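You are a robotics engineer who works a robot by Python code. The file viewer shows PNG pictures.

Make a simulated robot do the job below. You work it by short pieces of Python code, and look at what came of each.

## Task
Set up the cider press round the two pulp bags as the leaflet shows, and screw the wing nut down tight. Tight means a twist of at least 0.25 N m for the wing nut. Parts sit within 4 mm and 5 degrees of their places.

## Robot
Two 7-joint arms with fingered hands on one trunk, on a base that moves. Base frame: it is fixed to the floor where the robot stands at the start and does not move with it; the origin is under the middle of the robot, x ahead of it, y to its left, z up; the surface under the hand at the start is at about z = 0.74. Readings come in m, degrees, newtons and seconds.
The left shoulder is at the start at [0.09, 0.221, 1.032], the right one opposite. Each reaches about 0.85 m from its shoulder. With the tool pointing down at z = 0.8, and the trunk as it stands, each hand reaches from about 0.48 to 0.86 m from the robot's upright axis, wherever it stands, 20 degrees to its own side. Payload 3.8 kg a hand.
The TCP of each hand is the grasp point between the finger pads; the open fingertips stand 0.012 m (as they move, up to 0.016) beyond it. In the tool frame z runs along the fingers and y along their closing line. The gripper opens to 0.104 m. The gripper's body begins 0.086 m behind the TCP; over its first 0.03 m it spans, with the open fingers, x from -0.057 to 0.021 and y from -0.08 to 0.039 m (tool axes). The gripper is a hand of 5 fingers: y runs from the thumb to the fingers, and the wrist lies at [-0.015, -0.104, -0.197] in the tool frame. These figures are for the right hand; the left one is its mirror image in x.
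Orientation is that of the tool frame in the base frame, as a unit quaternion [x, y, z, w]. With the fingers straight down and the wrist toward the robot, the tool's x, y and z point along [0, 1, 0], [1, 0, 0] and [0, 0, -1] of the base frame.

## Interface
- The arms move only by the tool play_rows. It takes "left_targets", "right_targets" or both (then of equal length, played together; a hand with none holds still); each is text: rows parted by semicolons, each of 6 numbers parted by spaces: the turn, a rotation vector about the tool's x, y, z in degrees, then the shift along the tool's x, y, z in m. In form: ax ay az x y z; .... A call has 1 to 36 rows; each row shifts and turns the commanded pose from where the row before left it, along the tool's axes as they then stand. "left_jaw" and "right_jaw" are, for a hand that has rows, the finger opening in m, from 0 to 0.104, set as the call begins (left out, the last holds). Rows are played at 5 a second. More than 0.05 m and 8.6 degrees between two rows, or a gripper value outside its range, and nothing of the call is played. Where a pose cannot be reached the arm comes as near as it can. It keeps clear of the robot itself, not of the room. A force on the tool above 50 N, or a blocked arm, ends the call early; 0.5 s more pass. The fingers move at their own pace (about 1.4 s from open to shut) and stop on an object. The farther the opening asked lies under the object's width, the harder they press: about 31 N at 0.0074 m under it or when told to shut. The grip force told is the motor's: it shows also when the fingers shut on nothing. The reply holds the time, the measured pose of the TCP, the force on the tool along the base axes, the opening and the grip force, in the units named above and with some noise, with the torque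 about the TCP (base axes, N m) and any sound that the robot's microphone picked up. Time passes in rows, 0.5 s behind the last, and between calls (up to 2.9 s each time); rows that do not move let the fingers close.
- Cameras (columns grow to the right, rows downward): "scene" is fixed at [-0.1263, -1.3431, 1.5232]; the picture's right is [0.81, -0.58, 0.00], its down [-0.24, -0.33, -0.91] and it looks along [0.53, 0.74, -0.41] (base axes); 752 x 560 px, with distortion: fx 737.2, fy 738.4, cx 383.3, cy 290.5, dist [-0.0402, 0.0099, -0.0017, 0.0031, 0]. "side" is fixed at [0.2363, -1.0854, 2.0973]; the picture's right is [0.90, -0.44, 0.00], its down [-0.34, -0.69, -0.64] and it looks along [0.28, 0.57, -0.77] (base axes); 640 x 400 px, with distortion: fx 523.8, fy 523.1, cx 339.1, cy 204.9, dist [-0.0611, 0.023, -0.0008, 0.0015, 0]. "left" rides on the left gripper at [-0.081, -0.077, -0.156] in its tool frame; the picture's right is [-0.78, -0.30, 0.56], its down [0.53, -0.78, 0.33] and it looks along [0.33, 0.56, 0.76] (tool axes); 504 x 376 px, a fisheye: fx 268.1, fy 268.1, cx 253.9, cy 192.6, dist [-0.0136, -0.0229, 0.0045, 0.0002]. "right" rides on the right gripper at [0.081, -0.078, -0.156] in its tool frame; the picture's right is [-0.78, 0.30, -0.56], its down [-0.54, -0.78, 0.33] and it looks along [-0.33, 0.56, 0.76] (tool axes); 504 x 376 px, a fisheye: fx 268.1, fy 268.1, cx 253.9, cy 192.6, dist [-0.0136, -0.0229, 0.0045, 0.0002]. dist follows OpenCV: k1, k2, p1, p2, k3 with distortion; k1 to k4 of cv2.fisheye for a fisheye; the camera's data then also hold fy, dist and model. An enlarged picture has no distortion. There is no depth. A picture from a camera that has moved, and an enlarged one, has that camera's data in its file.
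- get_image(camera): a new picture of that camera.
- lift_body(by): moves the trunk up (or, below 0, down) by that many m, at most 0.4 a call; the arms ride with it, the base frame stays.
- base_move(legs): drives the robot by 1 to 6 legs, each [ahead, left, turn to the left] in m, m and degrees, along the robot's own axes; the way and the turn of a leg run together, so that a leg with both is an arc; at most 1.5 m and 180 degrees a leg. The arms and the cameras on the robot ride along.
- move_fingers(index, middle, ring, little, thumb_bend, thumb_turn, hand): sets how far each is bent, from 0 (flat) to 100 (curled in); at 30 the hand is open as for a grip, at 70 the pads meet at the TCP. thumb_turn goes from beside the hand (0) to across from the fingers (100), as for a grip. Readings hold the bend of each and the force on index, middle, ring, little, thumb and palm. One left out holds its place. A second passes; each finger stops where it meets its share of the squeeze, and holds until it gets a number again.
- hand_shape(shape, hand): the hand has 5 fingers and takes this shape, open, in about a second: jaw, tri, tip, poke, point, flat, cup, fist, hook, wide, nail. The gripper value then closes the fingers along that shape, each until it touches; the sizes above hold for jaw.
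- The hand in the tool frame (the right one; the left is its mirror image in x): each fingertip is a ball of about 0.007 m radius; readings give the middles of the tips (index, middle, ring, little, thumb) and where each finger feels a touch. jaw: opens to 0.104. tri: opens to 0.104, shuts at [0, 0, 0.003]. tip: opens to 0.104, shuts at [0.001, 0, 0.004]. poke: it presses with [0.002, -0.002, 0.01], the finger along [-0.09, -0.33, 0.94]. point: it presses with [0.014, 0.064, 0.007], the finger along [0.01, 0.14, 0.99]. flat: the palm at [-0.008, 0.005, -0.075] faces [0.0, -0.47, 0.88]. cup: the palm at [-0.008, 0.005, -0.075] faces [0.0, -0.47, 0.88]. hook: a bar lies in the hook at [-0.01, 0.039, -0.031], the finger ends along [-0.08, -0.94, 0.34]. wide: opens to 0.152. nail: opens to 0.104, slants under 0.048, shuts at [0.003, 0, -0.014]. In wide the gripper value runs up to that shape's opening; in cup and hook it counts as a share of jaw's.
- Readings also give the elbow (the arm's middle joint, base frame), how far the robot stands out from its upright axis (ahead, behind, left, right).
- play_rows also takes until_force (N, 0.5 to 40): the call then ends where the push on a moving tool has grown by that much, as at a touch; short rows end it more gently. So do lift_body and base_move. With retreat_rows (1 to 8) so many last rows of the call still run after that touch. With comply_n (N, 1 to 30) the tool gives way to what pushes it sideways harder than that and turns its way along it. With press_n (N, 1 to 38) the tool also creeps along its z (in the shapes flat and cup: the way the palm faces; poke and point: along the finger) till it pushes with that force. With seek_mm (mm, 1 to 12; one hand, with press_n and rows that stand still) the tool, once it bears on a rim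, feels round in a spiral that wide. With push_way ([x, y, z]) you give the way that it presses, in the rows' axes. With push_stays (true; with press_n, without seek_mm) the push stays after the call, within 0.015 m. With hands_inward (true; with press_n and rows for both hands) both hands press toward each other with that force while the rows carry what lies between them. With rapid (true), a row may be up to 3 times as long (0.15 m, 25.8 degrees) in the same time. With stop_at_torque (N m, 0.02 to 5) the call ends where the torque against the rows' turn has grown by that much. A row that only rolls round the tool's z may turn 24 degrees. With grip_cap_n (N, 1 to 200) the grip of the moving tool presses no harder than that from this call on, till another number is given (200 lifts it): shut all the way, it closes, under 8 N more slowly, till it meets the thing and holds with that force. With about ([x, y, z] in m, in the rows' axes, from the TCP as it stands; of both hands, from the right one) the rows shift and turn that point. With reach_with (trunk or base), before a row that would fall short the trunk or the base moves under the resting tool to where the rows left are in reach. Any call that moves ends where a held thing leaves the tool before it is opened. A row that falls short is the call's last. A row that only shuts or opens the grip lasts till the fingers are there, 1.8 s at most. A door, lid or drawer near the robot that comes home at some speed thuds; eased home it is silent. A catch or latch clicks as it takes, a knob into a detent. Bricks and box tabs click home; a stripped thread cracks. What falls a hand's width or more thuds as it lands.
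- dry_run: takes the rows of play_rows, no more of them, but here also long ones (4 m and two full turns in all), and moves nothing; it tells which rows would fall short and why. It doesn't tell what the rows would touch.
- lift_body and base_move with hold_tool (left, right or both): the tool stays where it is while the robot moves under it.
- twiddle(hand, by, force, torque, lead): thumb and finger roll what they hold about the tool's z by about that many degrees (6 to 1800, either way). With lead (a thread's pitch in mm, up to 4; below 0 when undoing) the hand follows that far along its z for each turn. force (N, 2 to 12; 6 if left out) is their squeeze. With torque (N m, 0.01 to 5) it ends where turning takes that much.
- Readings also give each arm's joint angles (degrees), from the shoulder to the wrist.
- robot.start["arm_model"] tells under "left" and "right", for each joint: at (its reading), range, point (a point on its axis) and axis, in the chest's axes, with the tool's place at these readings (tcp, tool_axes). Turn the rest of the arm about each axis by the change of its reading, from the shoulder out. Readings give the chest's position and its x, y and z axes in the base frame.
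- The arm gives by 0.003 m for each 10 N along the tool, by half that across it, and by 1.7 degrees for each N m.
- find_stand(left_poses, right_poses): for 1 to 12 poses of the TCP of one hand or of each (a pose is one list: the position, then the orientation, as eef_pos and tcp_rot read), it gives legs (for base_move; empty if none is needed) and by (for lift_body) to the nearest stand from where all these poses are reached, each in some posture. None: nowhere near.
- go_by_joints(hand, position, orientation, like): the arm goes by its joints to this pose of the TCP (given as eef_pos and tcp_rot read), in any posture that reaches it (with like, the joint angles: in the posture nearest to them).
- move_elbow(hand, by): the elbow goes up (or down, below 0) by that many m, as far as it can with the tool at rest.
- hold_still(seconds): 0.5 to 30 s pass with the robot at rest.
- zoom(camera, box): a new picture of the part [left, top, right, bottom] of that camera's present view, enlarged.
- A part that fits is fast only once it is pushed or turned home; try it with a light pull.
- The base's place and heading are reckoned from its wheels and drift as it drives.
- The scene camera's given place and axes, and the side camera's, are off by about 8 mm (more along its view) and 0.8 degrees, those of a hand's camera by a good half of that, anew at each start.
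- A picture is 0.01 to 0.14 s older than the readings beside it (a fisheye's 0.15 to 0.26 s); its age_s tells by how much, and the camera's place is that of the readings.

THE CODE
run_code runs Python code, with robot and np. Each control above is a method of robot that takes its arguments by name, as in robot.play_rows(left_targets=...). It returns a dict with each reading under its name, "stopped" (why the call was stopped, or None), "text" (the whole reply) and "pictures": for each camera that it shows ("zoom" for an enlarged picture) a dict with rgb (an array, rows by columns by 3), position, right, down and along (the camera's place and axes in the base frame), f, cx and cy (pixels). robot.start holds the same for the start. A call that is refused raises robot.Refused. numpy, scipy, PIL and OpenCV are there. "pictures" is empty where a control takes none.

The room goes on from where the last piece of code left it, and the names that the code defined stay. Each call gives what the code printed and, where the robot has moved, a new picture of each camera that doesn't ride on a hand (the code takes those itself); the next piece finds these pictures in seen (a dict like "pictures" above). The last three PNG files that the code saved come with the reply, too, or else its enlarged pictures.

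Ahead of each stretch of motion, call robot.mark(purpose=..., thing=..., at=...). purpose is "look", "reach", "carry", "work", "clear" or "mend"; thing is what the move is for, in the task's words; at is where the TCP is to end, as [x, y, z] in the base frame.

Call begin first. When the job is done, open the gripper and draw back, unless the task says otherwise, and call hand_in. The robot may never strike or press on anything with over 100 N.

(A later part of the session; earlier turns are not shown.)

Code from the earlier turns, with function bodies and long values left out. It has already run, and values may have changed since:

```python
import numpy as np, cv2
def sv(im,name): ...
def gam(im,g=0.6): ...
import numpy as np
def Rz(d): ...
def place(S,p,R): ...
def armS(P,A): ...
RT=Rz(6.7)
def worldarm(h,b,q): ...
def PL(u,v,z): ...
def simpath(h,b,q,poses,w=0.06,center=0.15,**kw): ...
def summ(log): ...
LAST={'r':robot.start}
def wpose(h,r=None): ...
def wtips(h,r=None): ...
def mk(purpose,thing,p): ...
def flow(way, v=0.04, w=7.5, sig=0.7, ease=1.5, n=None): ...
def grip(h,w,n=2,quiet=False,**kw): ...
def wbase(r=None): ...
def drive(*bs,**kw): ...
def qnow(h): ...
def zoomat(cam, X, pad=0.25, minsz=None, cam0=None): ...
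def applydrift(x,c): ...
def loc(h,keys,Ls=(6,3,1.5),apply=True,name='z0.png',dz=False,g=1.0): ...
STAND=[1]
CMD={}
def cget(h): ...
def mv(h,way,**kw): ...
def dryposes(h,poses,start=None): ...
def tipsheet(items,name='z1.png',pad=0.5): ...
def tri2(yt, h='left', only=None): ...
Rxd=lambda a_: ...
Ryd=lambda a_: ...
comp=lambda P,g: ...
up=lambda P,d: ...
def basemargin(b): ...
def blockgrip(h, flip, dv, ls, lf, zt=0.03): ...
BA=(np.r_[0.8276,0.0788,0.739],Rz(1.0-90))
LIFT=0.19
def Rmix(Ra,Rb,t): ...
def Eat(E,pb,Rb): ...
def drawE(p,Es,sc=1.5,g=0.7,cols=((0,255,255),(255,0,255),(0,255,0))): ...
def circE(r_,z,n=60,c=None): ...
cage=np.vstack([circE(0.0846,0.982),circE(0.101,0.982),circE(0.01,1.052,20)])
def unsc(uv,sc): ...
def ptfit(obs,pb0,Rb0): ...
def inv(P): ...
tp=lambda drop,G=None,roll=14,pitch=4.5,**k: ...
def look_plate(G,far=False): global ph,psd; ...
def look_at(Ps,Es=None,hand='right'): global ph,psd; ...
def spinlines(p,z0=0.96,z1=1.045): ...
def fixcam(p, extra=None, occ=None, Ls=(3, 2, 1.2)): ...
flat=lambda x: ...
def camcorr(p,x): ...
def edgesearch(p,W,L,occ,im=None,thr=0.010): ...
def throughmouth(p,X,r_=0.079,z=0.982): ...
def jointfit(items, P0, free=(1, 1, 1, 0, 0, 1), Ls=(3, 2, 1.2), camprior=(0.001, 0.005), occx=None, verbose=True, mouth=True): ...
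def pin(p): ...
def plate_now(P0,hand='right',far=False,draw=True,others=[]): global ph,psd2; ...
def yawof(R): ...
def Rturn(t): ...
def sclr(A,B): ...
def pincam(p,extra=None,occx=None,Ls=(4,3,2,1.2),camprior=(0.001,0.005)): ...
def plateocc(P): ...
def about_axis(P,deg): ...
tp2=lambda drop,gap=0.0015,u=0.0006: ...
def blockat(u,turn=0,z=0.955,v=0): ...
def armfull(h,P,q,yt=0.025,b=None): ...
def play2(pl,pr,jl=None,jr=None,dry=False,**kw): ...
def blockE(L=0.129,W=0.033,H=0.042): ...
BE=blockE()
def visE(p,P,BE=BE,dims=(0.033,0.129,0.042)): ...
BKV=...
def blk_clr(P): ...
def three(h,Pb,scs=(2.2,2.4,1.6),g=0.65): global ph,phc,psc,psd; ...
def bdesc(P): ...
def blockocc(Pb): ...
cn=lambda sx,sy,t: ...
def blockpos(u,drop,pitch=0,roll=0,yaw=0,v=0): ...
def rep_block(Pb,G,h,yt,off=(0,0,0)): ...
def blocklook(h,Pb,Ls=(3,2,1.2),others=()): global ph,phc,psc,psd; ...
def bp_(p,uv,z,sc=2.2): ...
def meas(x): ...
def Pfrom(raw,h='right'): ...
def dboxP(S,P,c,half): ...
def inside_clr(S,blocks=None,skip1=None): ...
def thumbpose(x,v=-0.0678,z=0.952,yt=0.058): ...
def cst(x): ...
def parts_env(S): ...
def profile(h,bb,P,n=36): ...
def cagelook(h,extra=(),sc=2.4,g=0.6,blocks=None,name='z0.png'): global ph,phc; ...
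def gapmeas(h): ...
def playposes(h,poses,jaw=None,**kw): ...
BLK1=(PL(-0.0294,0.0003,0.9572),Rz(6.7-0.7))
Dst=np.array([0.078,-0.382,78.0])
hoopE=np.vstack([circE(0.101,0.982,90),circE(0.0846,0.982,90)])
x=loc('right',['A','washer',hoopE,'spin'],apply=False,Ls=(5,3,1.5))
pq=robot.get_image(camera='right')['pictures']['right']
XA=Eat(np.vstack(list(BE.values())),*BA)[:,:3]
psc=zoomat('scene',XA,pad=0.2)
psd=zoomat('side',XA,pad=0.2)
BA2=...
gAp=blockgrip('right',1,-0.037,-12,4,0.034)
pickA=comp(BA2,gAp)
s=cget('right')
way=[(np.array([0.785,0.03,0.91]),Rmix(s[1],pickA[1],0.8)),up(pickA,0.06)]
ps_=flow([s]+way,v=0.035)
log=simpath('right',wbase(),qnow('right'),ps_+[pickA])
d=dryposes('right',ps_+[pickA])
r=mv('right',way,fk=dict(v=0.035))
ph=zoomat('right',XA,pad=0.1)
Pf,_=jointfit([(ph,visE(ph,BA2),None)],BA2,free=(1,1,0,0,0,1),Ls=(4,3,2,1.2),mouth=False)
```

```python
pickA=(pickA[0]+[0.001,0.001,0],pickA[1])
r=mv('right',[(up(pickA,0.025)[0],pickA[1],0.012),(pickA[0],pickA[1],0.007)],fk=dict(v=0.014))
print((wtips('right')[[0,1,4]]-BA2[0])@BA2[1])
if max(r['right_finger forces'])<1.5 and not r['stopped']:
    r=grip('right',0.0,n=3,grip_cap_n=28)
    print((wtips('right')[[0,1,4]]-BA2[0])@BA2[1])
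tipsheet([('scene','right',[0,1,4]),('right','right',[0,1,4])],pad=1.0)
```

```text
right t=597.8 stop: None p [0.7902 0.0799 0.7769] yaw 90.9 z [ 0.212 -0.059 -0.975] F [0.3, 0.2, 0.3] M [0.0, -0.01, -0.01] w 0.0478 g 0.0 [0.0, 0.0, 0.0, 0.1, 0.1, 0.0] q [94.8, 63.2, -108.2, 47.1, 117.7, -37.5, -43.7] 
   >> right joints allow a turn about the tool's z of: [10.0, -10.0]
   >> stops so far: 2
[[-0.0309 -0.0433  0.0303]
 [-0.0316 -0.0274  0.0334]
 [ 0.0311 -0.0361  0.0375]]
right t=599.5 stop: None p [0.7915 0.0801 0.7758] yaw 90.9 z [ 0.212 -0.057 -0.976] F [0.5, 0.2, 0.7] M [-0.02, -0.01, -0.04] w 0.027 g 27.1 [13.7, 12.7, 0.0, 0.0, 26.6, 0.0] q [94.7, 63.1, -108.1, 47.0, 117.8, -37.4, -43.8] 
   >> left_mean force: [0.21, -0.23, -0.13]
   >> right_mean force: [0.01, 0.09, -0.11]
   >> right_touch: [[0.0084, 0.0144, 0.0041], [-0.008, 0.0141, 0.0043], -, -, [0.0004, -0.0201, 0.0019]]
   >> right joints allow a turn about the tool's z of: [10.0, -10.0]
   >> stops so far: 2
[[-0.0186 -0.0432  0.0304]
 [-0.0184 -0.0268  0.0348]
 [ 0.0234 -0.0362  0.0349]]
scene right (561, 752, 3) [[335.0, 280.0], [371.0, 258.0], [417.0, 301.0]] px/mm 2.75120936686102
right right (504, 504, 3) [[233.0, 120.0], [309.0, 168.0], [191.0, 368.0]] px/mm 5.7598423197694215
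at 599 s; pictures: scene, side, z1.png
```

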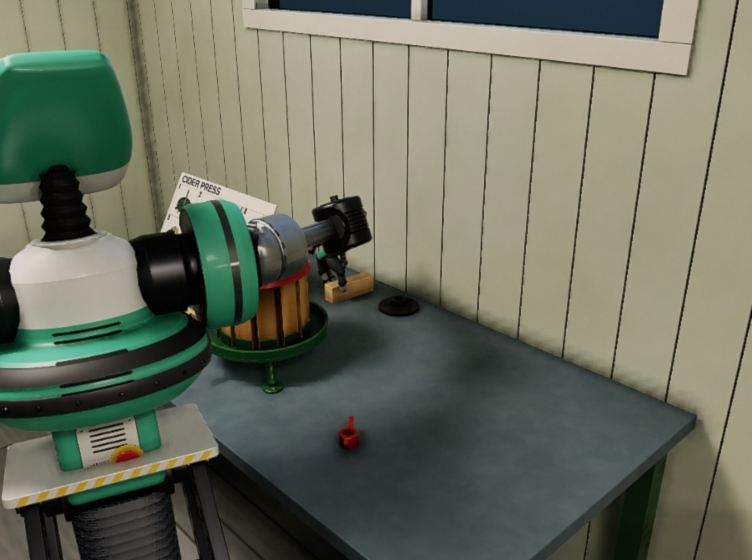

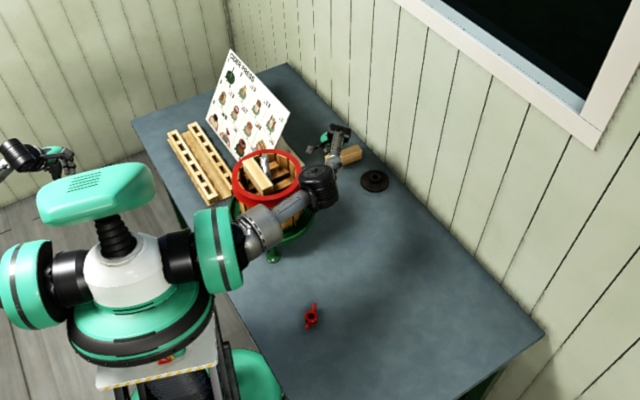

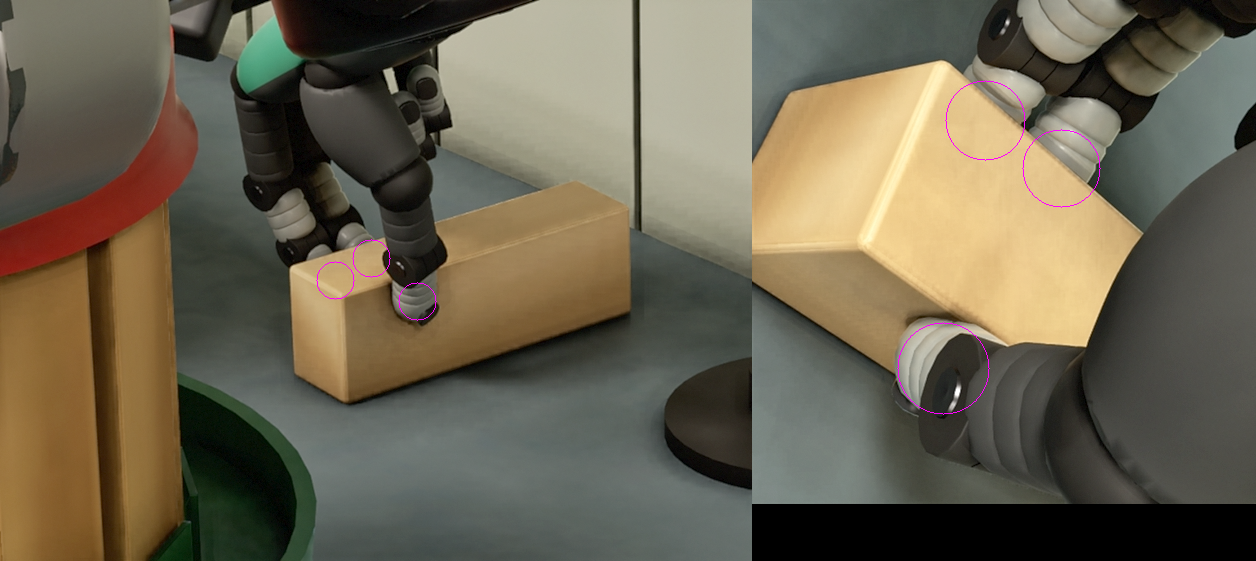

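```python
gA=blockgrip('right',0,-0.0365,-12,4,0.034); s=cget('right'); hovA=comp((PL(0.037,0,1.010),RT),gA); print(np.round(hovA[0],3),yawof(hovA[1]))
way=[(s[0]+[0,0,0.025],s[1],0.012),(s[0]+[-0.015,-0.03,0.14],Rmix(s[1],hovA[1],0.1)),(np.array([0.70,-0.01,1.04]),Rmix(s[1],hovA[1],0.55)),(hovA[0]+RT@[0.07,0,0.022],hovA[1]),(hovA[0]+RT@[0.012,0,0.005],hovA[1],0.015),hovA]
ps_=flow([s]+way,v=0.035); log=simpath('right',wbase(),qnow('right'),ps_+[comp(blockat(0.029,0,0.957),gA)]); print(len(ps_),summ(log))
for P,l_ in zip(ps_,log):
    Pb=comp(P,inv(gA)); X=BKV@Pb[1].T+Pb[0]; Xs=np.c_[X,np.zeros(len(X))]; f2=lambda D: '%s %.3f'%(min(D,key=D.get),min(D.values()))
    print(np.round(P[0],3),'block',f2(parts_env(Xs)),'| hand',f2(parts_env(place(tri2(0.021,'right'),*P))),'| arm',f2(parts_env(armS(*worldarm('right',np.r_[wbase(),LIFT],l_[4])))),round(l_[1]),np.round(l_[5],2))
print(dryposes('right',ps_+[comp(blockat(0.029,0,0.957),gA)]))
```

```text
[ 0.536 -0.035  1.048] 5.867058165559166
22 err 0.000 marg 0 clear leaflet 0.108 @1/23 end [ 147.   66. -126.  116.   81. -112.  106.]
[0.79  0.08  0.781] block cage 0.190 | hand cage 0.055 | arm cage 0.069 42 [ 0.58 -0.27  1.08]
[0.79  0.08  0.792] block cage 0.189 | hand cage 0.054 | arm cage 0.074 45 [ 0.59 -0.27  1.08]
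[0.789 0.077 0.811] block leaf 0.181 | hand cage 0.052 | arm cage 0.083 46 [ 0.59 -0.28  1.09]
[0.786 0.071 0.839] block leaf 0.165 | hand cage 0.046 | arm cage 0.097 48 [ 0.59 -0.3   1.1 ]
[0.781 0.062 0.872] block leaf 0.148 | hand cage 0.049 | arm cage 0.112 50 [ 0.6  -0.32  1.1 ]
[0.776 0.053 0.904] block leaf 0.131 | hand cage 0.064 | arm cage 0.127 52 [ 0.6  -0.33  1.11]
[0.766 0.043 0.931] block leaf 0.115 | hand leaf 0.081 | arm cage 0.138 54 [ 0.6  -0.35  1.11]
[0.752 0.031 0.956] block leaf 0.101 | hand leaf 0.082 | arm cage 0.146 49 [ 0.6  -0.36  1.11]
[0.737 0.02  0.979] block leaf 0.093 | hand leaf 0.087 | arm spin 0.152 42 [ 0.6  -0.36  1.12]
[0.723 0.008 1.003] block leaf 0.093 | hand leaf 0.094 | arm spin 0.152 34 [ 0.6  -0.37  1.12]
[ 0.708 -0.003  1.025] block cage 0.084 | hand cage 0.092 | arm spin 0.157 26 [ 0.6  -0.36  1.12]
[ 0.692 -0.011  1.041] block cage 0.071 | hand cage 0.084 | arm cage 0.157 18 [ 0.6  -0.36  1.12]
[ 0.674 -0.015  1.048] block cage 0.060 | hand cage 0.076 | arm cage 0.151 12 [ 0.6  -0.35  1.13]
[ 0.656 -0.018  1.054] block cage 0.051 | hand cage 0.070 | arm cage 0.143 5 [ 0.6  -0.34  1.13]
[ 0.637 -0.021  1.06 ] block cage 0.044 | hand cage 0.070 | arm cage 0.142 0 [ 0.6  -0.33  1.14]
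[ 0.619 -0.025  1.065] block cage 0.044 | hand cage 0.073 | arm spin 0.163 0 [ 0.59 -0.33  1.17]
[ 0.603 -0.027  1.067] block cage 0.046 | hand spin 0.071 | arm spin 0.169 0 [ 0.58 -0.33  1.2 ]
[ 0.588 -0.029  1.065] block cage 0.044 | hand spin 0.059 | arm spin 0.169 0 [ 0.58 -0.32  1.21]
[ 0.574 -0.031  1.061] block cage 0.040 | hand spin 0.047 | arm spin 0.167 0 [ 0.58 -0.32  1.21]
[ 0.559 -0.033  1.056] block spin 0.034 | hand spin 0.035 | arm spin 0.164 0 [ 0.58 -0.32  1.21]
[ 0.543 -0.035  1.05 ] block spin 0.018 | hand spin 0.025 | arm spin 0.161 0 [ 0.58 -0.32  1.21]
[ 0.536 -0.035  1.048] block spin 0.010 | hand spin 0.022 | arm spin 0.160 0 [ 0.58 -0.32  1.22]
(23, ['every row is in reach'])
at 599 s; pictures: scene, side
```

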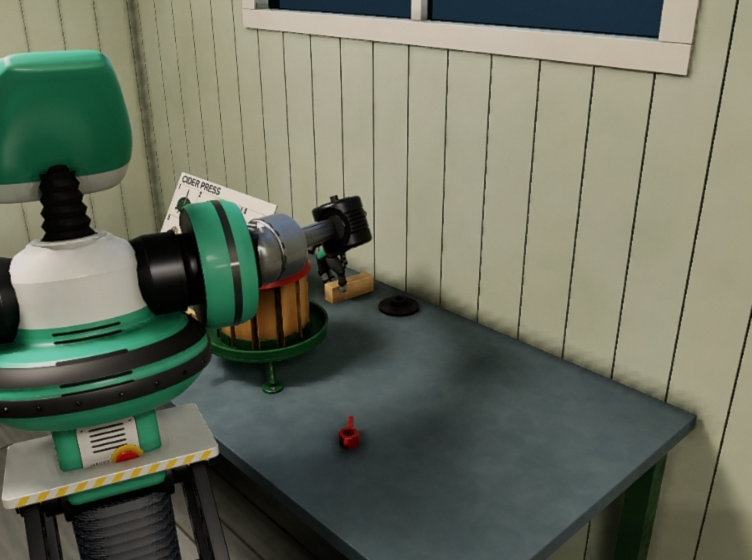

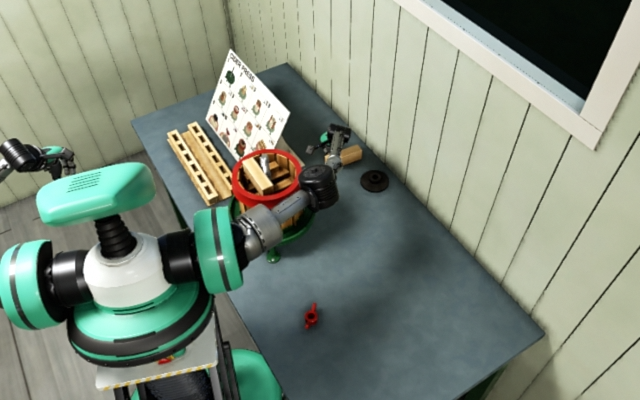

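```python
gA1=blockgrip('right',0,-0.0365,-17,4,0.034); hovA=comp((PL(0.037,0,1.004),RT),gA1)
way=[(s[0]+[0,0,0.025],s[1],0.012),(s[0]+[-0.015,-0.03,0.14],Rmix(s[1],hovA[1],0.1)),(np.array([0.70,-0.01,1.035]),Rmix(s[1],hovA[1],0.55)),(hovA[0]+RT@[0.07,0,0.018],hovA[1]),(hovA[0]+RT@[0.014,0,0.004],hovA[1],0.012),hovA]
ps_=flow([s]+way,v=0.033); d=dryposes('right',ps_+[comp(blockat(0.029,0,0.957),gA1)]); print(d,summ(simpath('right',wbase(),qnow('right'),ps_+[comp(blockat(0.029,0,0.957),gA1)])),[round(min(blk_clr(comp(P,inv(gA1))).values()),3) for P in ps_[10:]])
print({k_:round(float(v_)*1e3,1) for k_,v_ in inside_clr(place(tri2(0.0255,'right'),*comp(blockat(0.029,0,0.957),gA1))).items()})
assert 'every row' in d[1][0]
mk('carry','block',hovA[0])
r=mv('right',way,fk=dict(v=0.033))
Pb=comp(cget('right'),inv(gA1)); three('right',Pb)
```

```text
(24, ['every row is in reach']) err 0.000 marg 0 clear leaflet 0.108 @1/24 end [ 147.   61. -129.  112.   85. -113.  104.] [0.085, 0.071, 0.059, 0.049, 0.039, 0.035, 0.037, 0.036, 0.034, 0.031, 0.028, 0.017, 0.01]
{'spin': 8.9, 'stave': 5.9, 'hoop': 6.5, 'blk0': 2.8, 'bat2': 22.2, 'bat1': 59.9, 'top': 44.2}
right t=604.5 stop: None p [ 0.5366 -0.0358  1.0408] yaw 5.2 z [-0.038 -0.297 -0.954] F [-0.4, 0.1, -1.3] M [0.05, 0.0, 0.0] w 0.023 g 27.3 [13.0, 13.2, 0.0, 0.1, 26.1, 0.1] q [152.5, 60.1, -128.9, 108.2, 86.8, -115.8, 99.5] 
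   >> right_touch: [[0.0081, 0.0139, 0.0031], [-0.008, 0.0132, 0.0043], -, -, [-0.0001, -0.0201, 0.0021]]
   >> right joints allow a turn about the tool's z of: [20.0, -180.0]
   >> stops so far: 2
pin 107 [ 0.15  1.39  0.38 -0.11 -0.23  0.07] med 0.20
at 605 s; pictures: scene, side, z0.png, z1.png, z2.png
```

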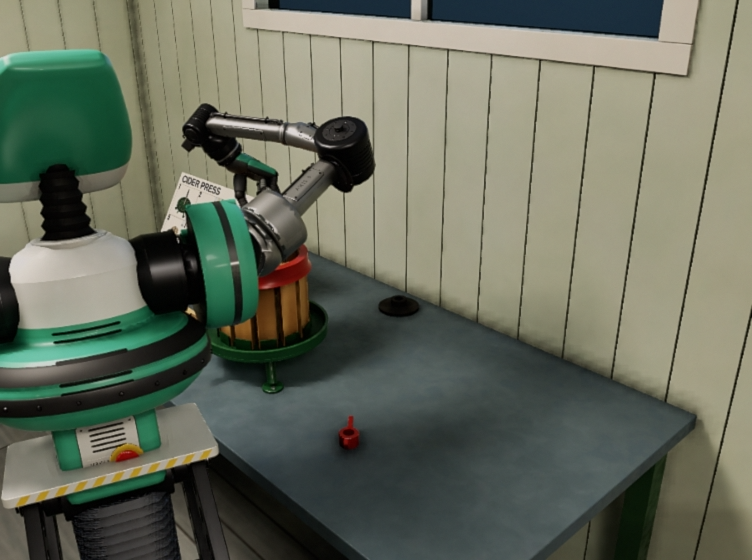

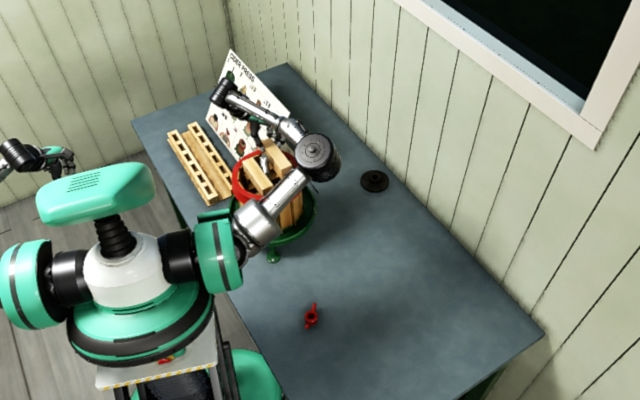

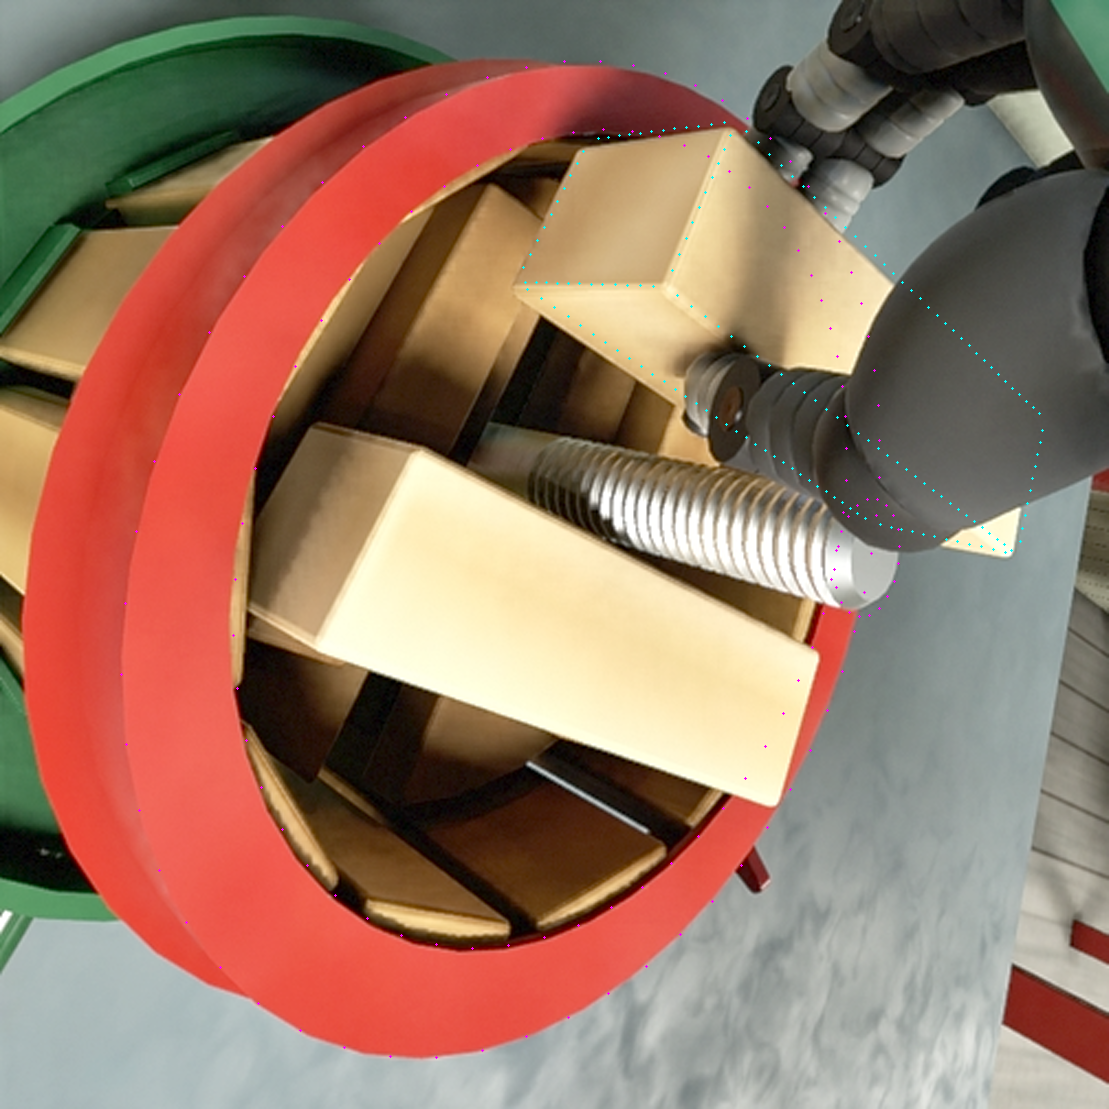

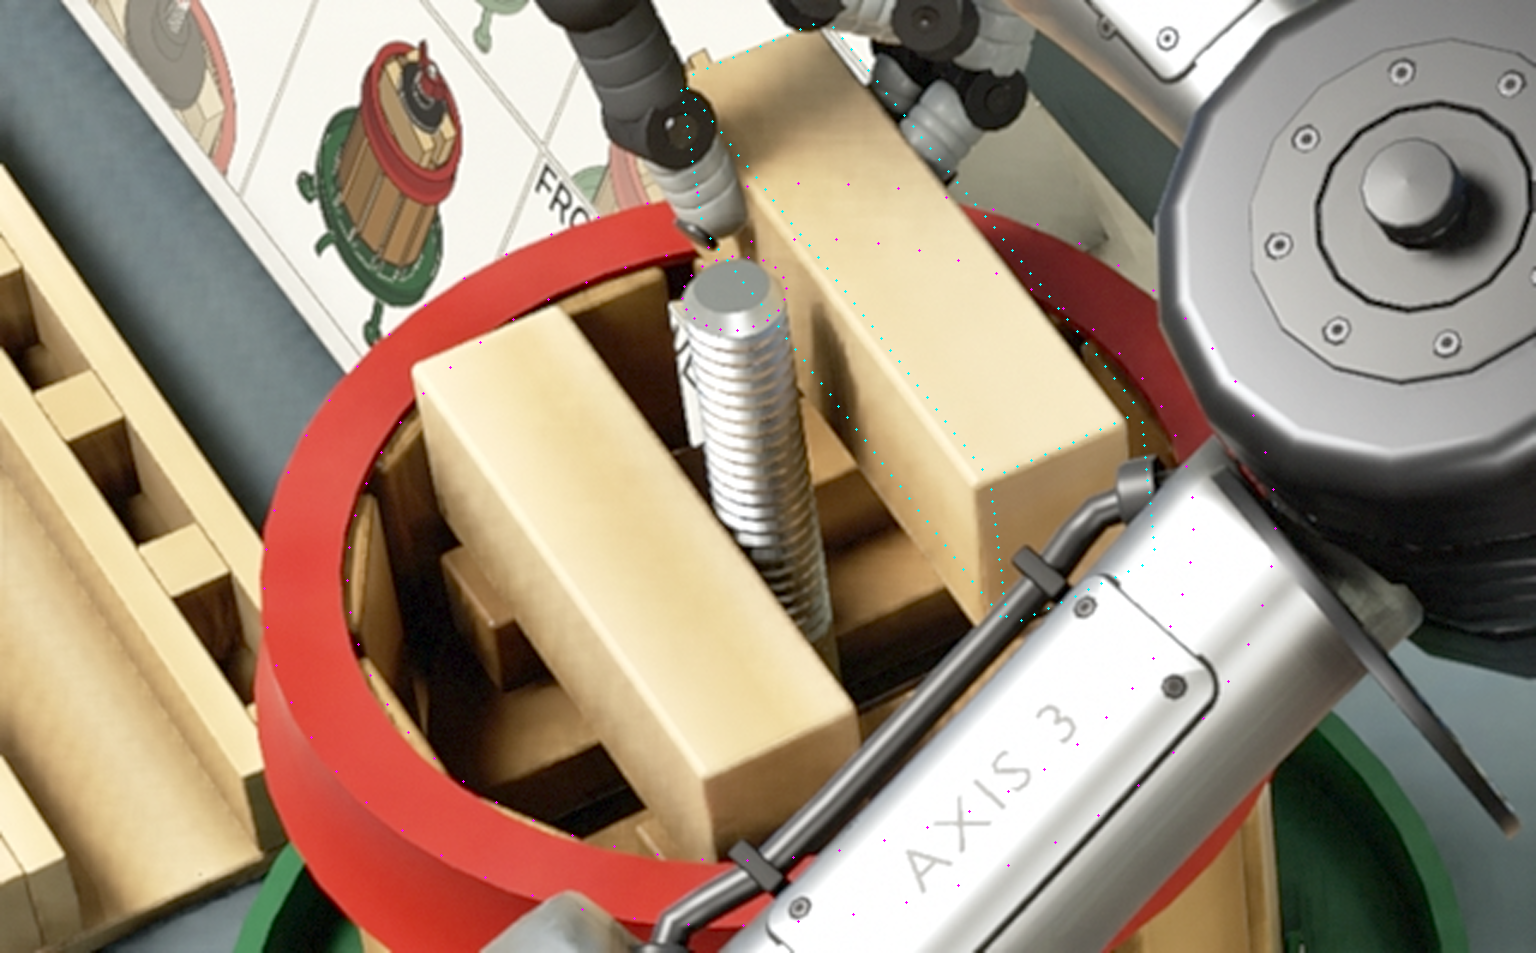

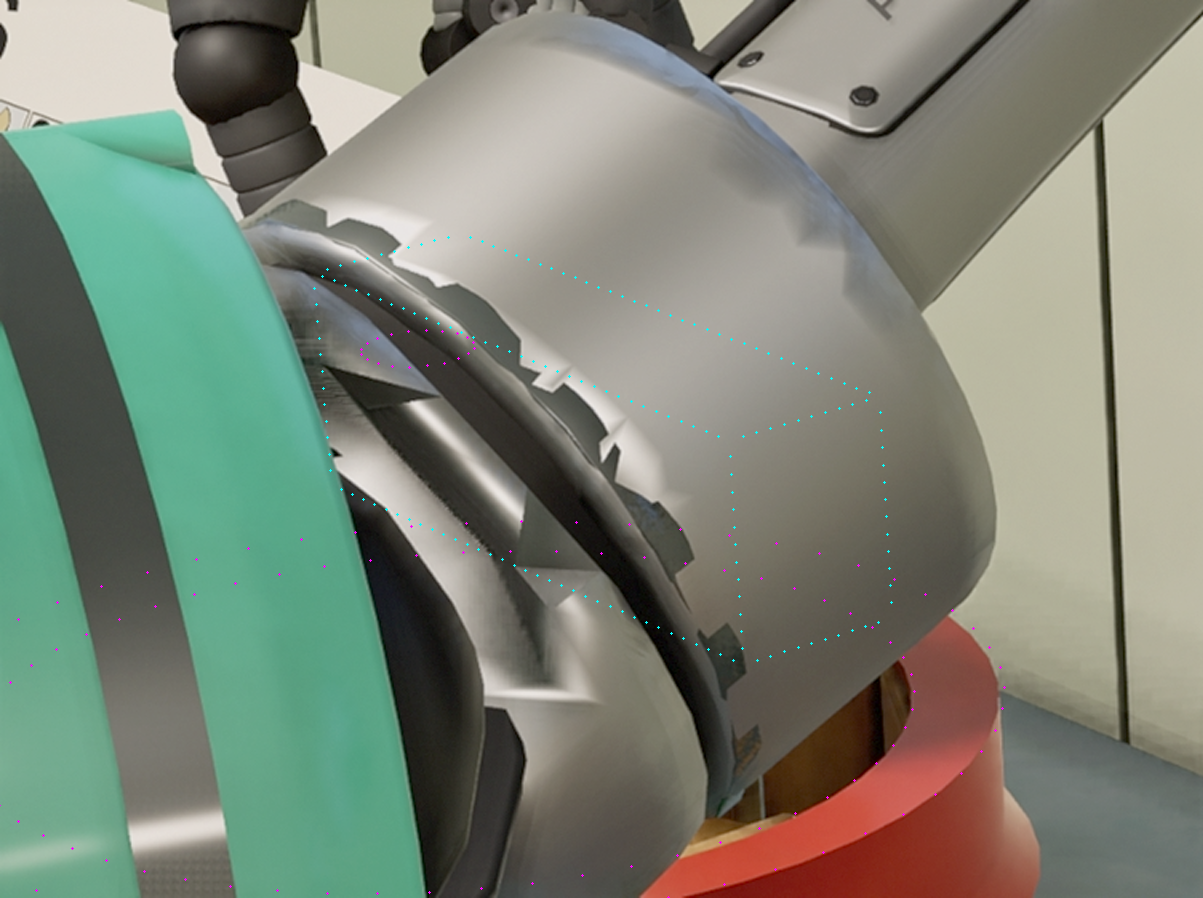

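```python
def pin2(ph,Pb):
    return pincam(ph,extra=Eat(visE(ph,BLK1)[::2],*BLK1),occx=blockocc(Pb),Ls=(4,3,2,1.2),camprior=(0.002,0.008))
phc=pincam(ph,occx=np.vstack([blockocc(Pb),blockocc(BLK1)]),Ls=(4,3,2,1.2),camprior=(0.002,0.008))
oh=[(phc,cn(1,1,1),unsc((731,127),2.2)),(phc,cn(-1,1,1),unsc((665,290),2.2)),(phc,cn(-1,1,0),unsc((514,289),2.2)),(phc,cn(1,1,0),unsc((578,150),2.2)),(phc,cn(-1,-1,1),unsc((1011,557),2.2))]
of=[(psd,cn(-1,-1,1),unsc((976,486),2.4)),(psd,cn(1,-1,1),unsc((1125,424),2.4)),(psd,cn(1,1,1),unsc((820,24),2.4)),(psd,cn(-1,-1,0),unsc((983,630),2.4))]
Pf,rs=ptfit(oh+of,*Pb); print('points',bdesc(Pf),rs.tolist())
Pe,_=jointfit([(p,visE(p,Pf),None) for p in (phc,psd)],Pf,free=(1,)*6,Ls=(2,1.2),mouth=False); print('edges',bdesc(Pe)); print('plan',bdesc(Pb))
P1_,_=jointfit([(p,visE(p,BLK1),None) for p in (phc,psd)],BLK1,free=(1,1,1,0,0,1),Ls=(2,1.2),occx=blockocc(Pe)); print('block B',bdesc(P1_))
sv(drawE(phc,[Eat(visE(phc,Pe),*Pe),pin(phc),Eat(visE(phc,P1_),*P1_)],sc=2.2),'z0.png'); sv(drawE(psd,[Eat(visE(psd,Pe),*Pe),cage,Eat(visE(psd,P1_),*P1_)],sc=2.4),'z1.png')
```

```text
pin 103 [-0.02  1.64  0.81 -0.09 -0.34  0.03] med 0.20
points uvz [  33.4    1.3 1003.7] yaw -0.77  +v end up 0.95  +u side up -2.62 [[-0.3, 0.5], [0.2, -0.5], [-0.4, 0.3], [0.6, 0.3], [-1.0, 0.7], [0.3, -0.7], [0.1, 0.0], [0.2, -0.2], [0.3, -0.4]]
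n [75, 54] med 0.36 cams []
edges uvz [  32.9    0.8 1004.8] yaw -2.06  +v end up -0.68  +u side up -1.07
plan uvz [  37.   -0. 1004.] yaw 0.00  +v end up -0.00  +u side up -0.00
n [101, 99] med 0.25 cams []
block B uvz [-29.3   0.7 957.8] yaw -0.24  +v end up 0.00  +u side up 0.00
at 605 s; pictures: z0.png, z1.png
```

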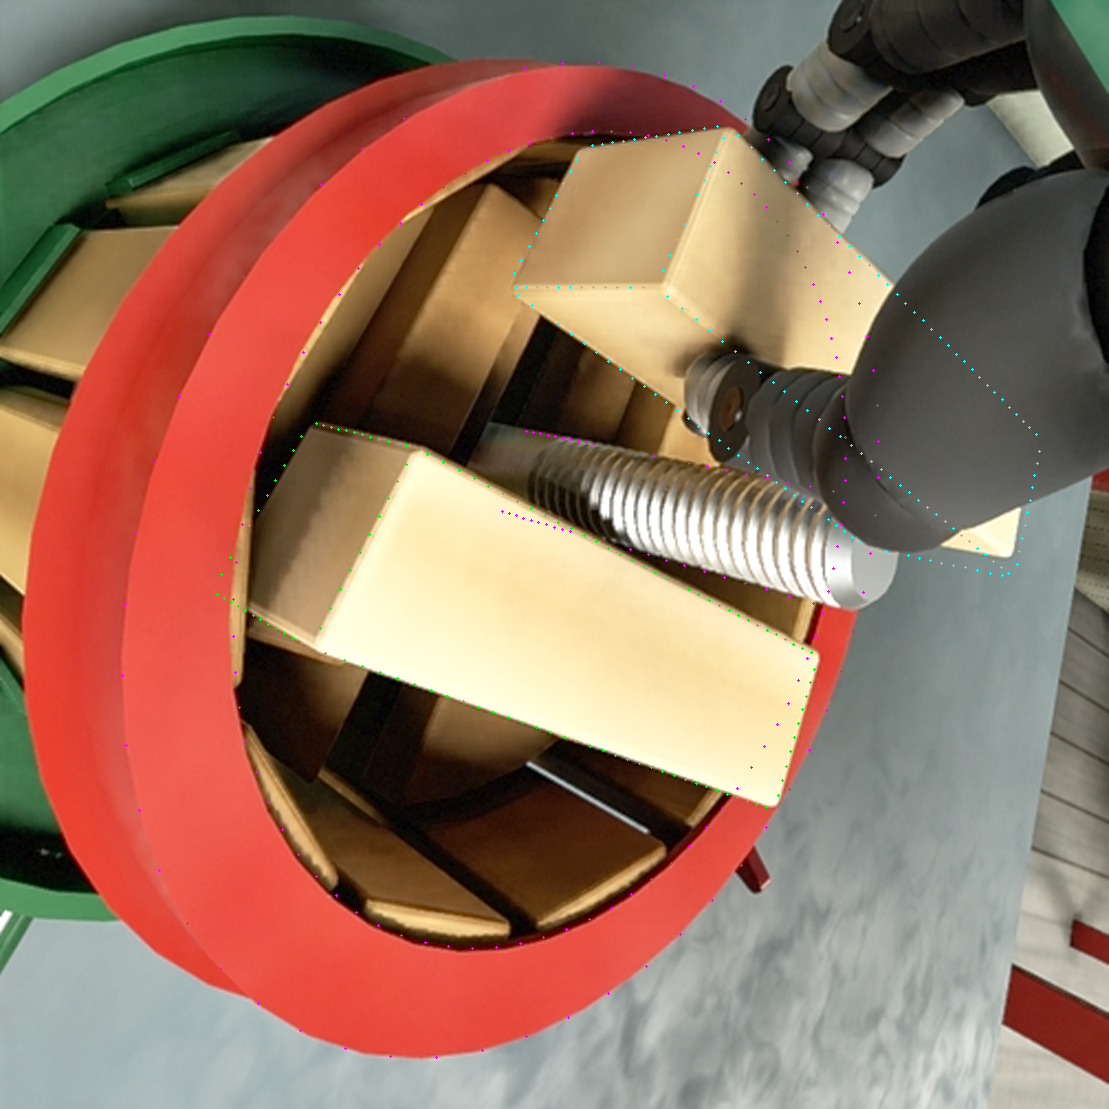

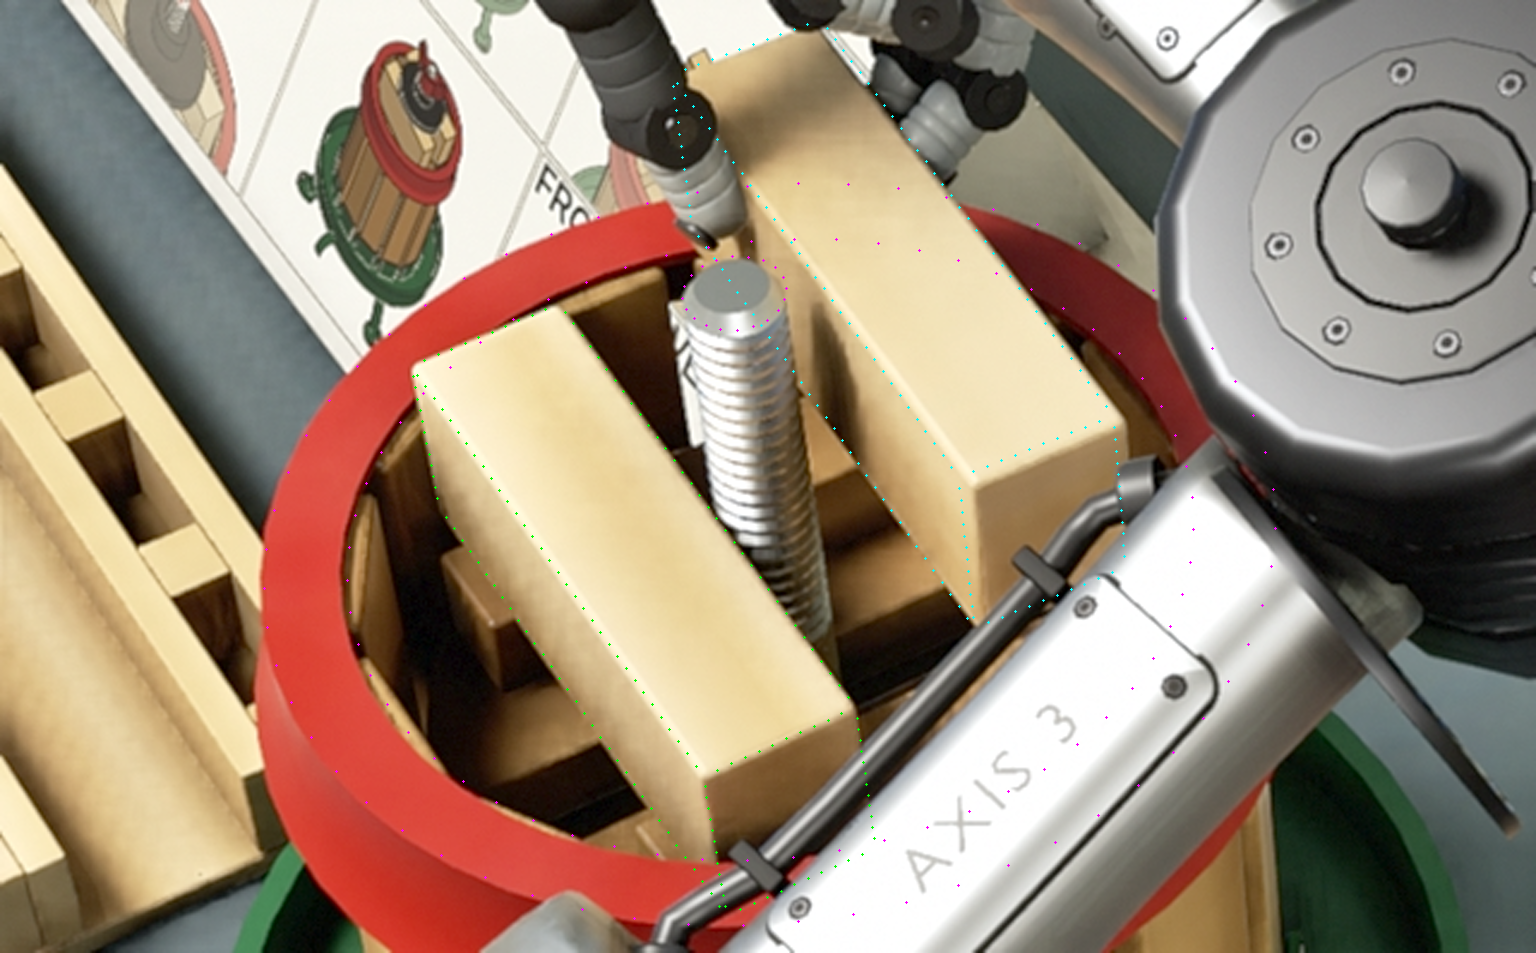

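```python
BLK1=(PL(-0.0293,0.0006,0.9575),Rz(6.7-0.3)); GA=comp(inv(Pf),cget('right'))
def blockpos(u,drop,pitch=0,roll=0,yaw=0,v=0):
    R_=Rz(yaw)@Rxd(pitch)@Ryd(-roll); c=np.array([u,v,0])-R_@[0,0,0.012]; c[2]=0.957+drop+0.0555*abs(np.sin(np.radians(pitch)))
    return PL(*c),RT@R_
bp0=lambda d_: blockpos(0.0291,d_,0.8,-1.0)
print(bdesc(bp0(0)),blk_clr(bp0(0)),{k_:round(float(v_)*1e3,1) for k_,v_ in inside_clr(place(tri2(0.0255,'right'),*comp(bp0(0),GA))).items()})
T=comp(bp0(0.028),GA); print(np.round((T[0]-cget('right')[0])@RT*1e3,1),dryposes('right',[T,comp(bp0(-0.002),GA)]))
mk('carry','block',comp(bp0(0),GA)[0])
r=mv('right',[up(T,0.008),T],fk=dict(v=0.004,w=1.5))
Pb=comp(cget('right'),inv(GA)); three('right',Pb); print(bdesc(Pb))
```

```text
uvz [ 28.9   0.2 957.8] yaw 0.00  +v end up 0.80  +u side up -1.00 {'spin': 0.0023941626209796375, 'stave': 0.0020042181956764, 'hoop': 0.005575715912269991} {'spin': 9.0, 'stave': 5.9, 'hoop': 6.8, 'blk0': 4.1, 'bat2': 24.2, 'bat1': 60.4, 'top': 46.0}
[ -6.1  -1.  -17.9] (2, ['every row is in reach'])
right t=606.2 stop: None p [ 0.5295 -0.0372  1.0231] yaw 6.3 z [-0.01  -0.301 -0.954] F [0.3, 0.6, -1.5] M [0.09, 0.0, 0.0] w 0.024 g 27.9 [13.2, 14.0, 0.0, 0.1, 26.9, 0.0] q [152.4, 59.8, -131.0, 111.2, 86.1, -114.0, 101.9] 
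   >> right_touch: [[0.0084, 0.014, 0.0045], [-0.0082, 0.0141, 0.0045], -, -, [0.0011, -0.0199, 0.0023]]
   >> right joints allow a turn about the tool's z of: [30.0, -190.0]
   >> stops so far: 2
pin 96 [-0.63  3.17  0.54 -0.45 -0.05 -0.04] med 0.19
uvz [ 28.9   0.2 985.8] yaw 0.00  +v end up 0.80  +u side up -1.00
at 606 s; pictures: scene, side, z0.png, z1.png, z2.png
```

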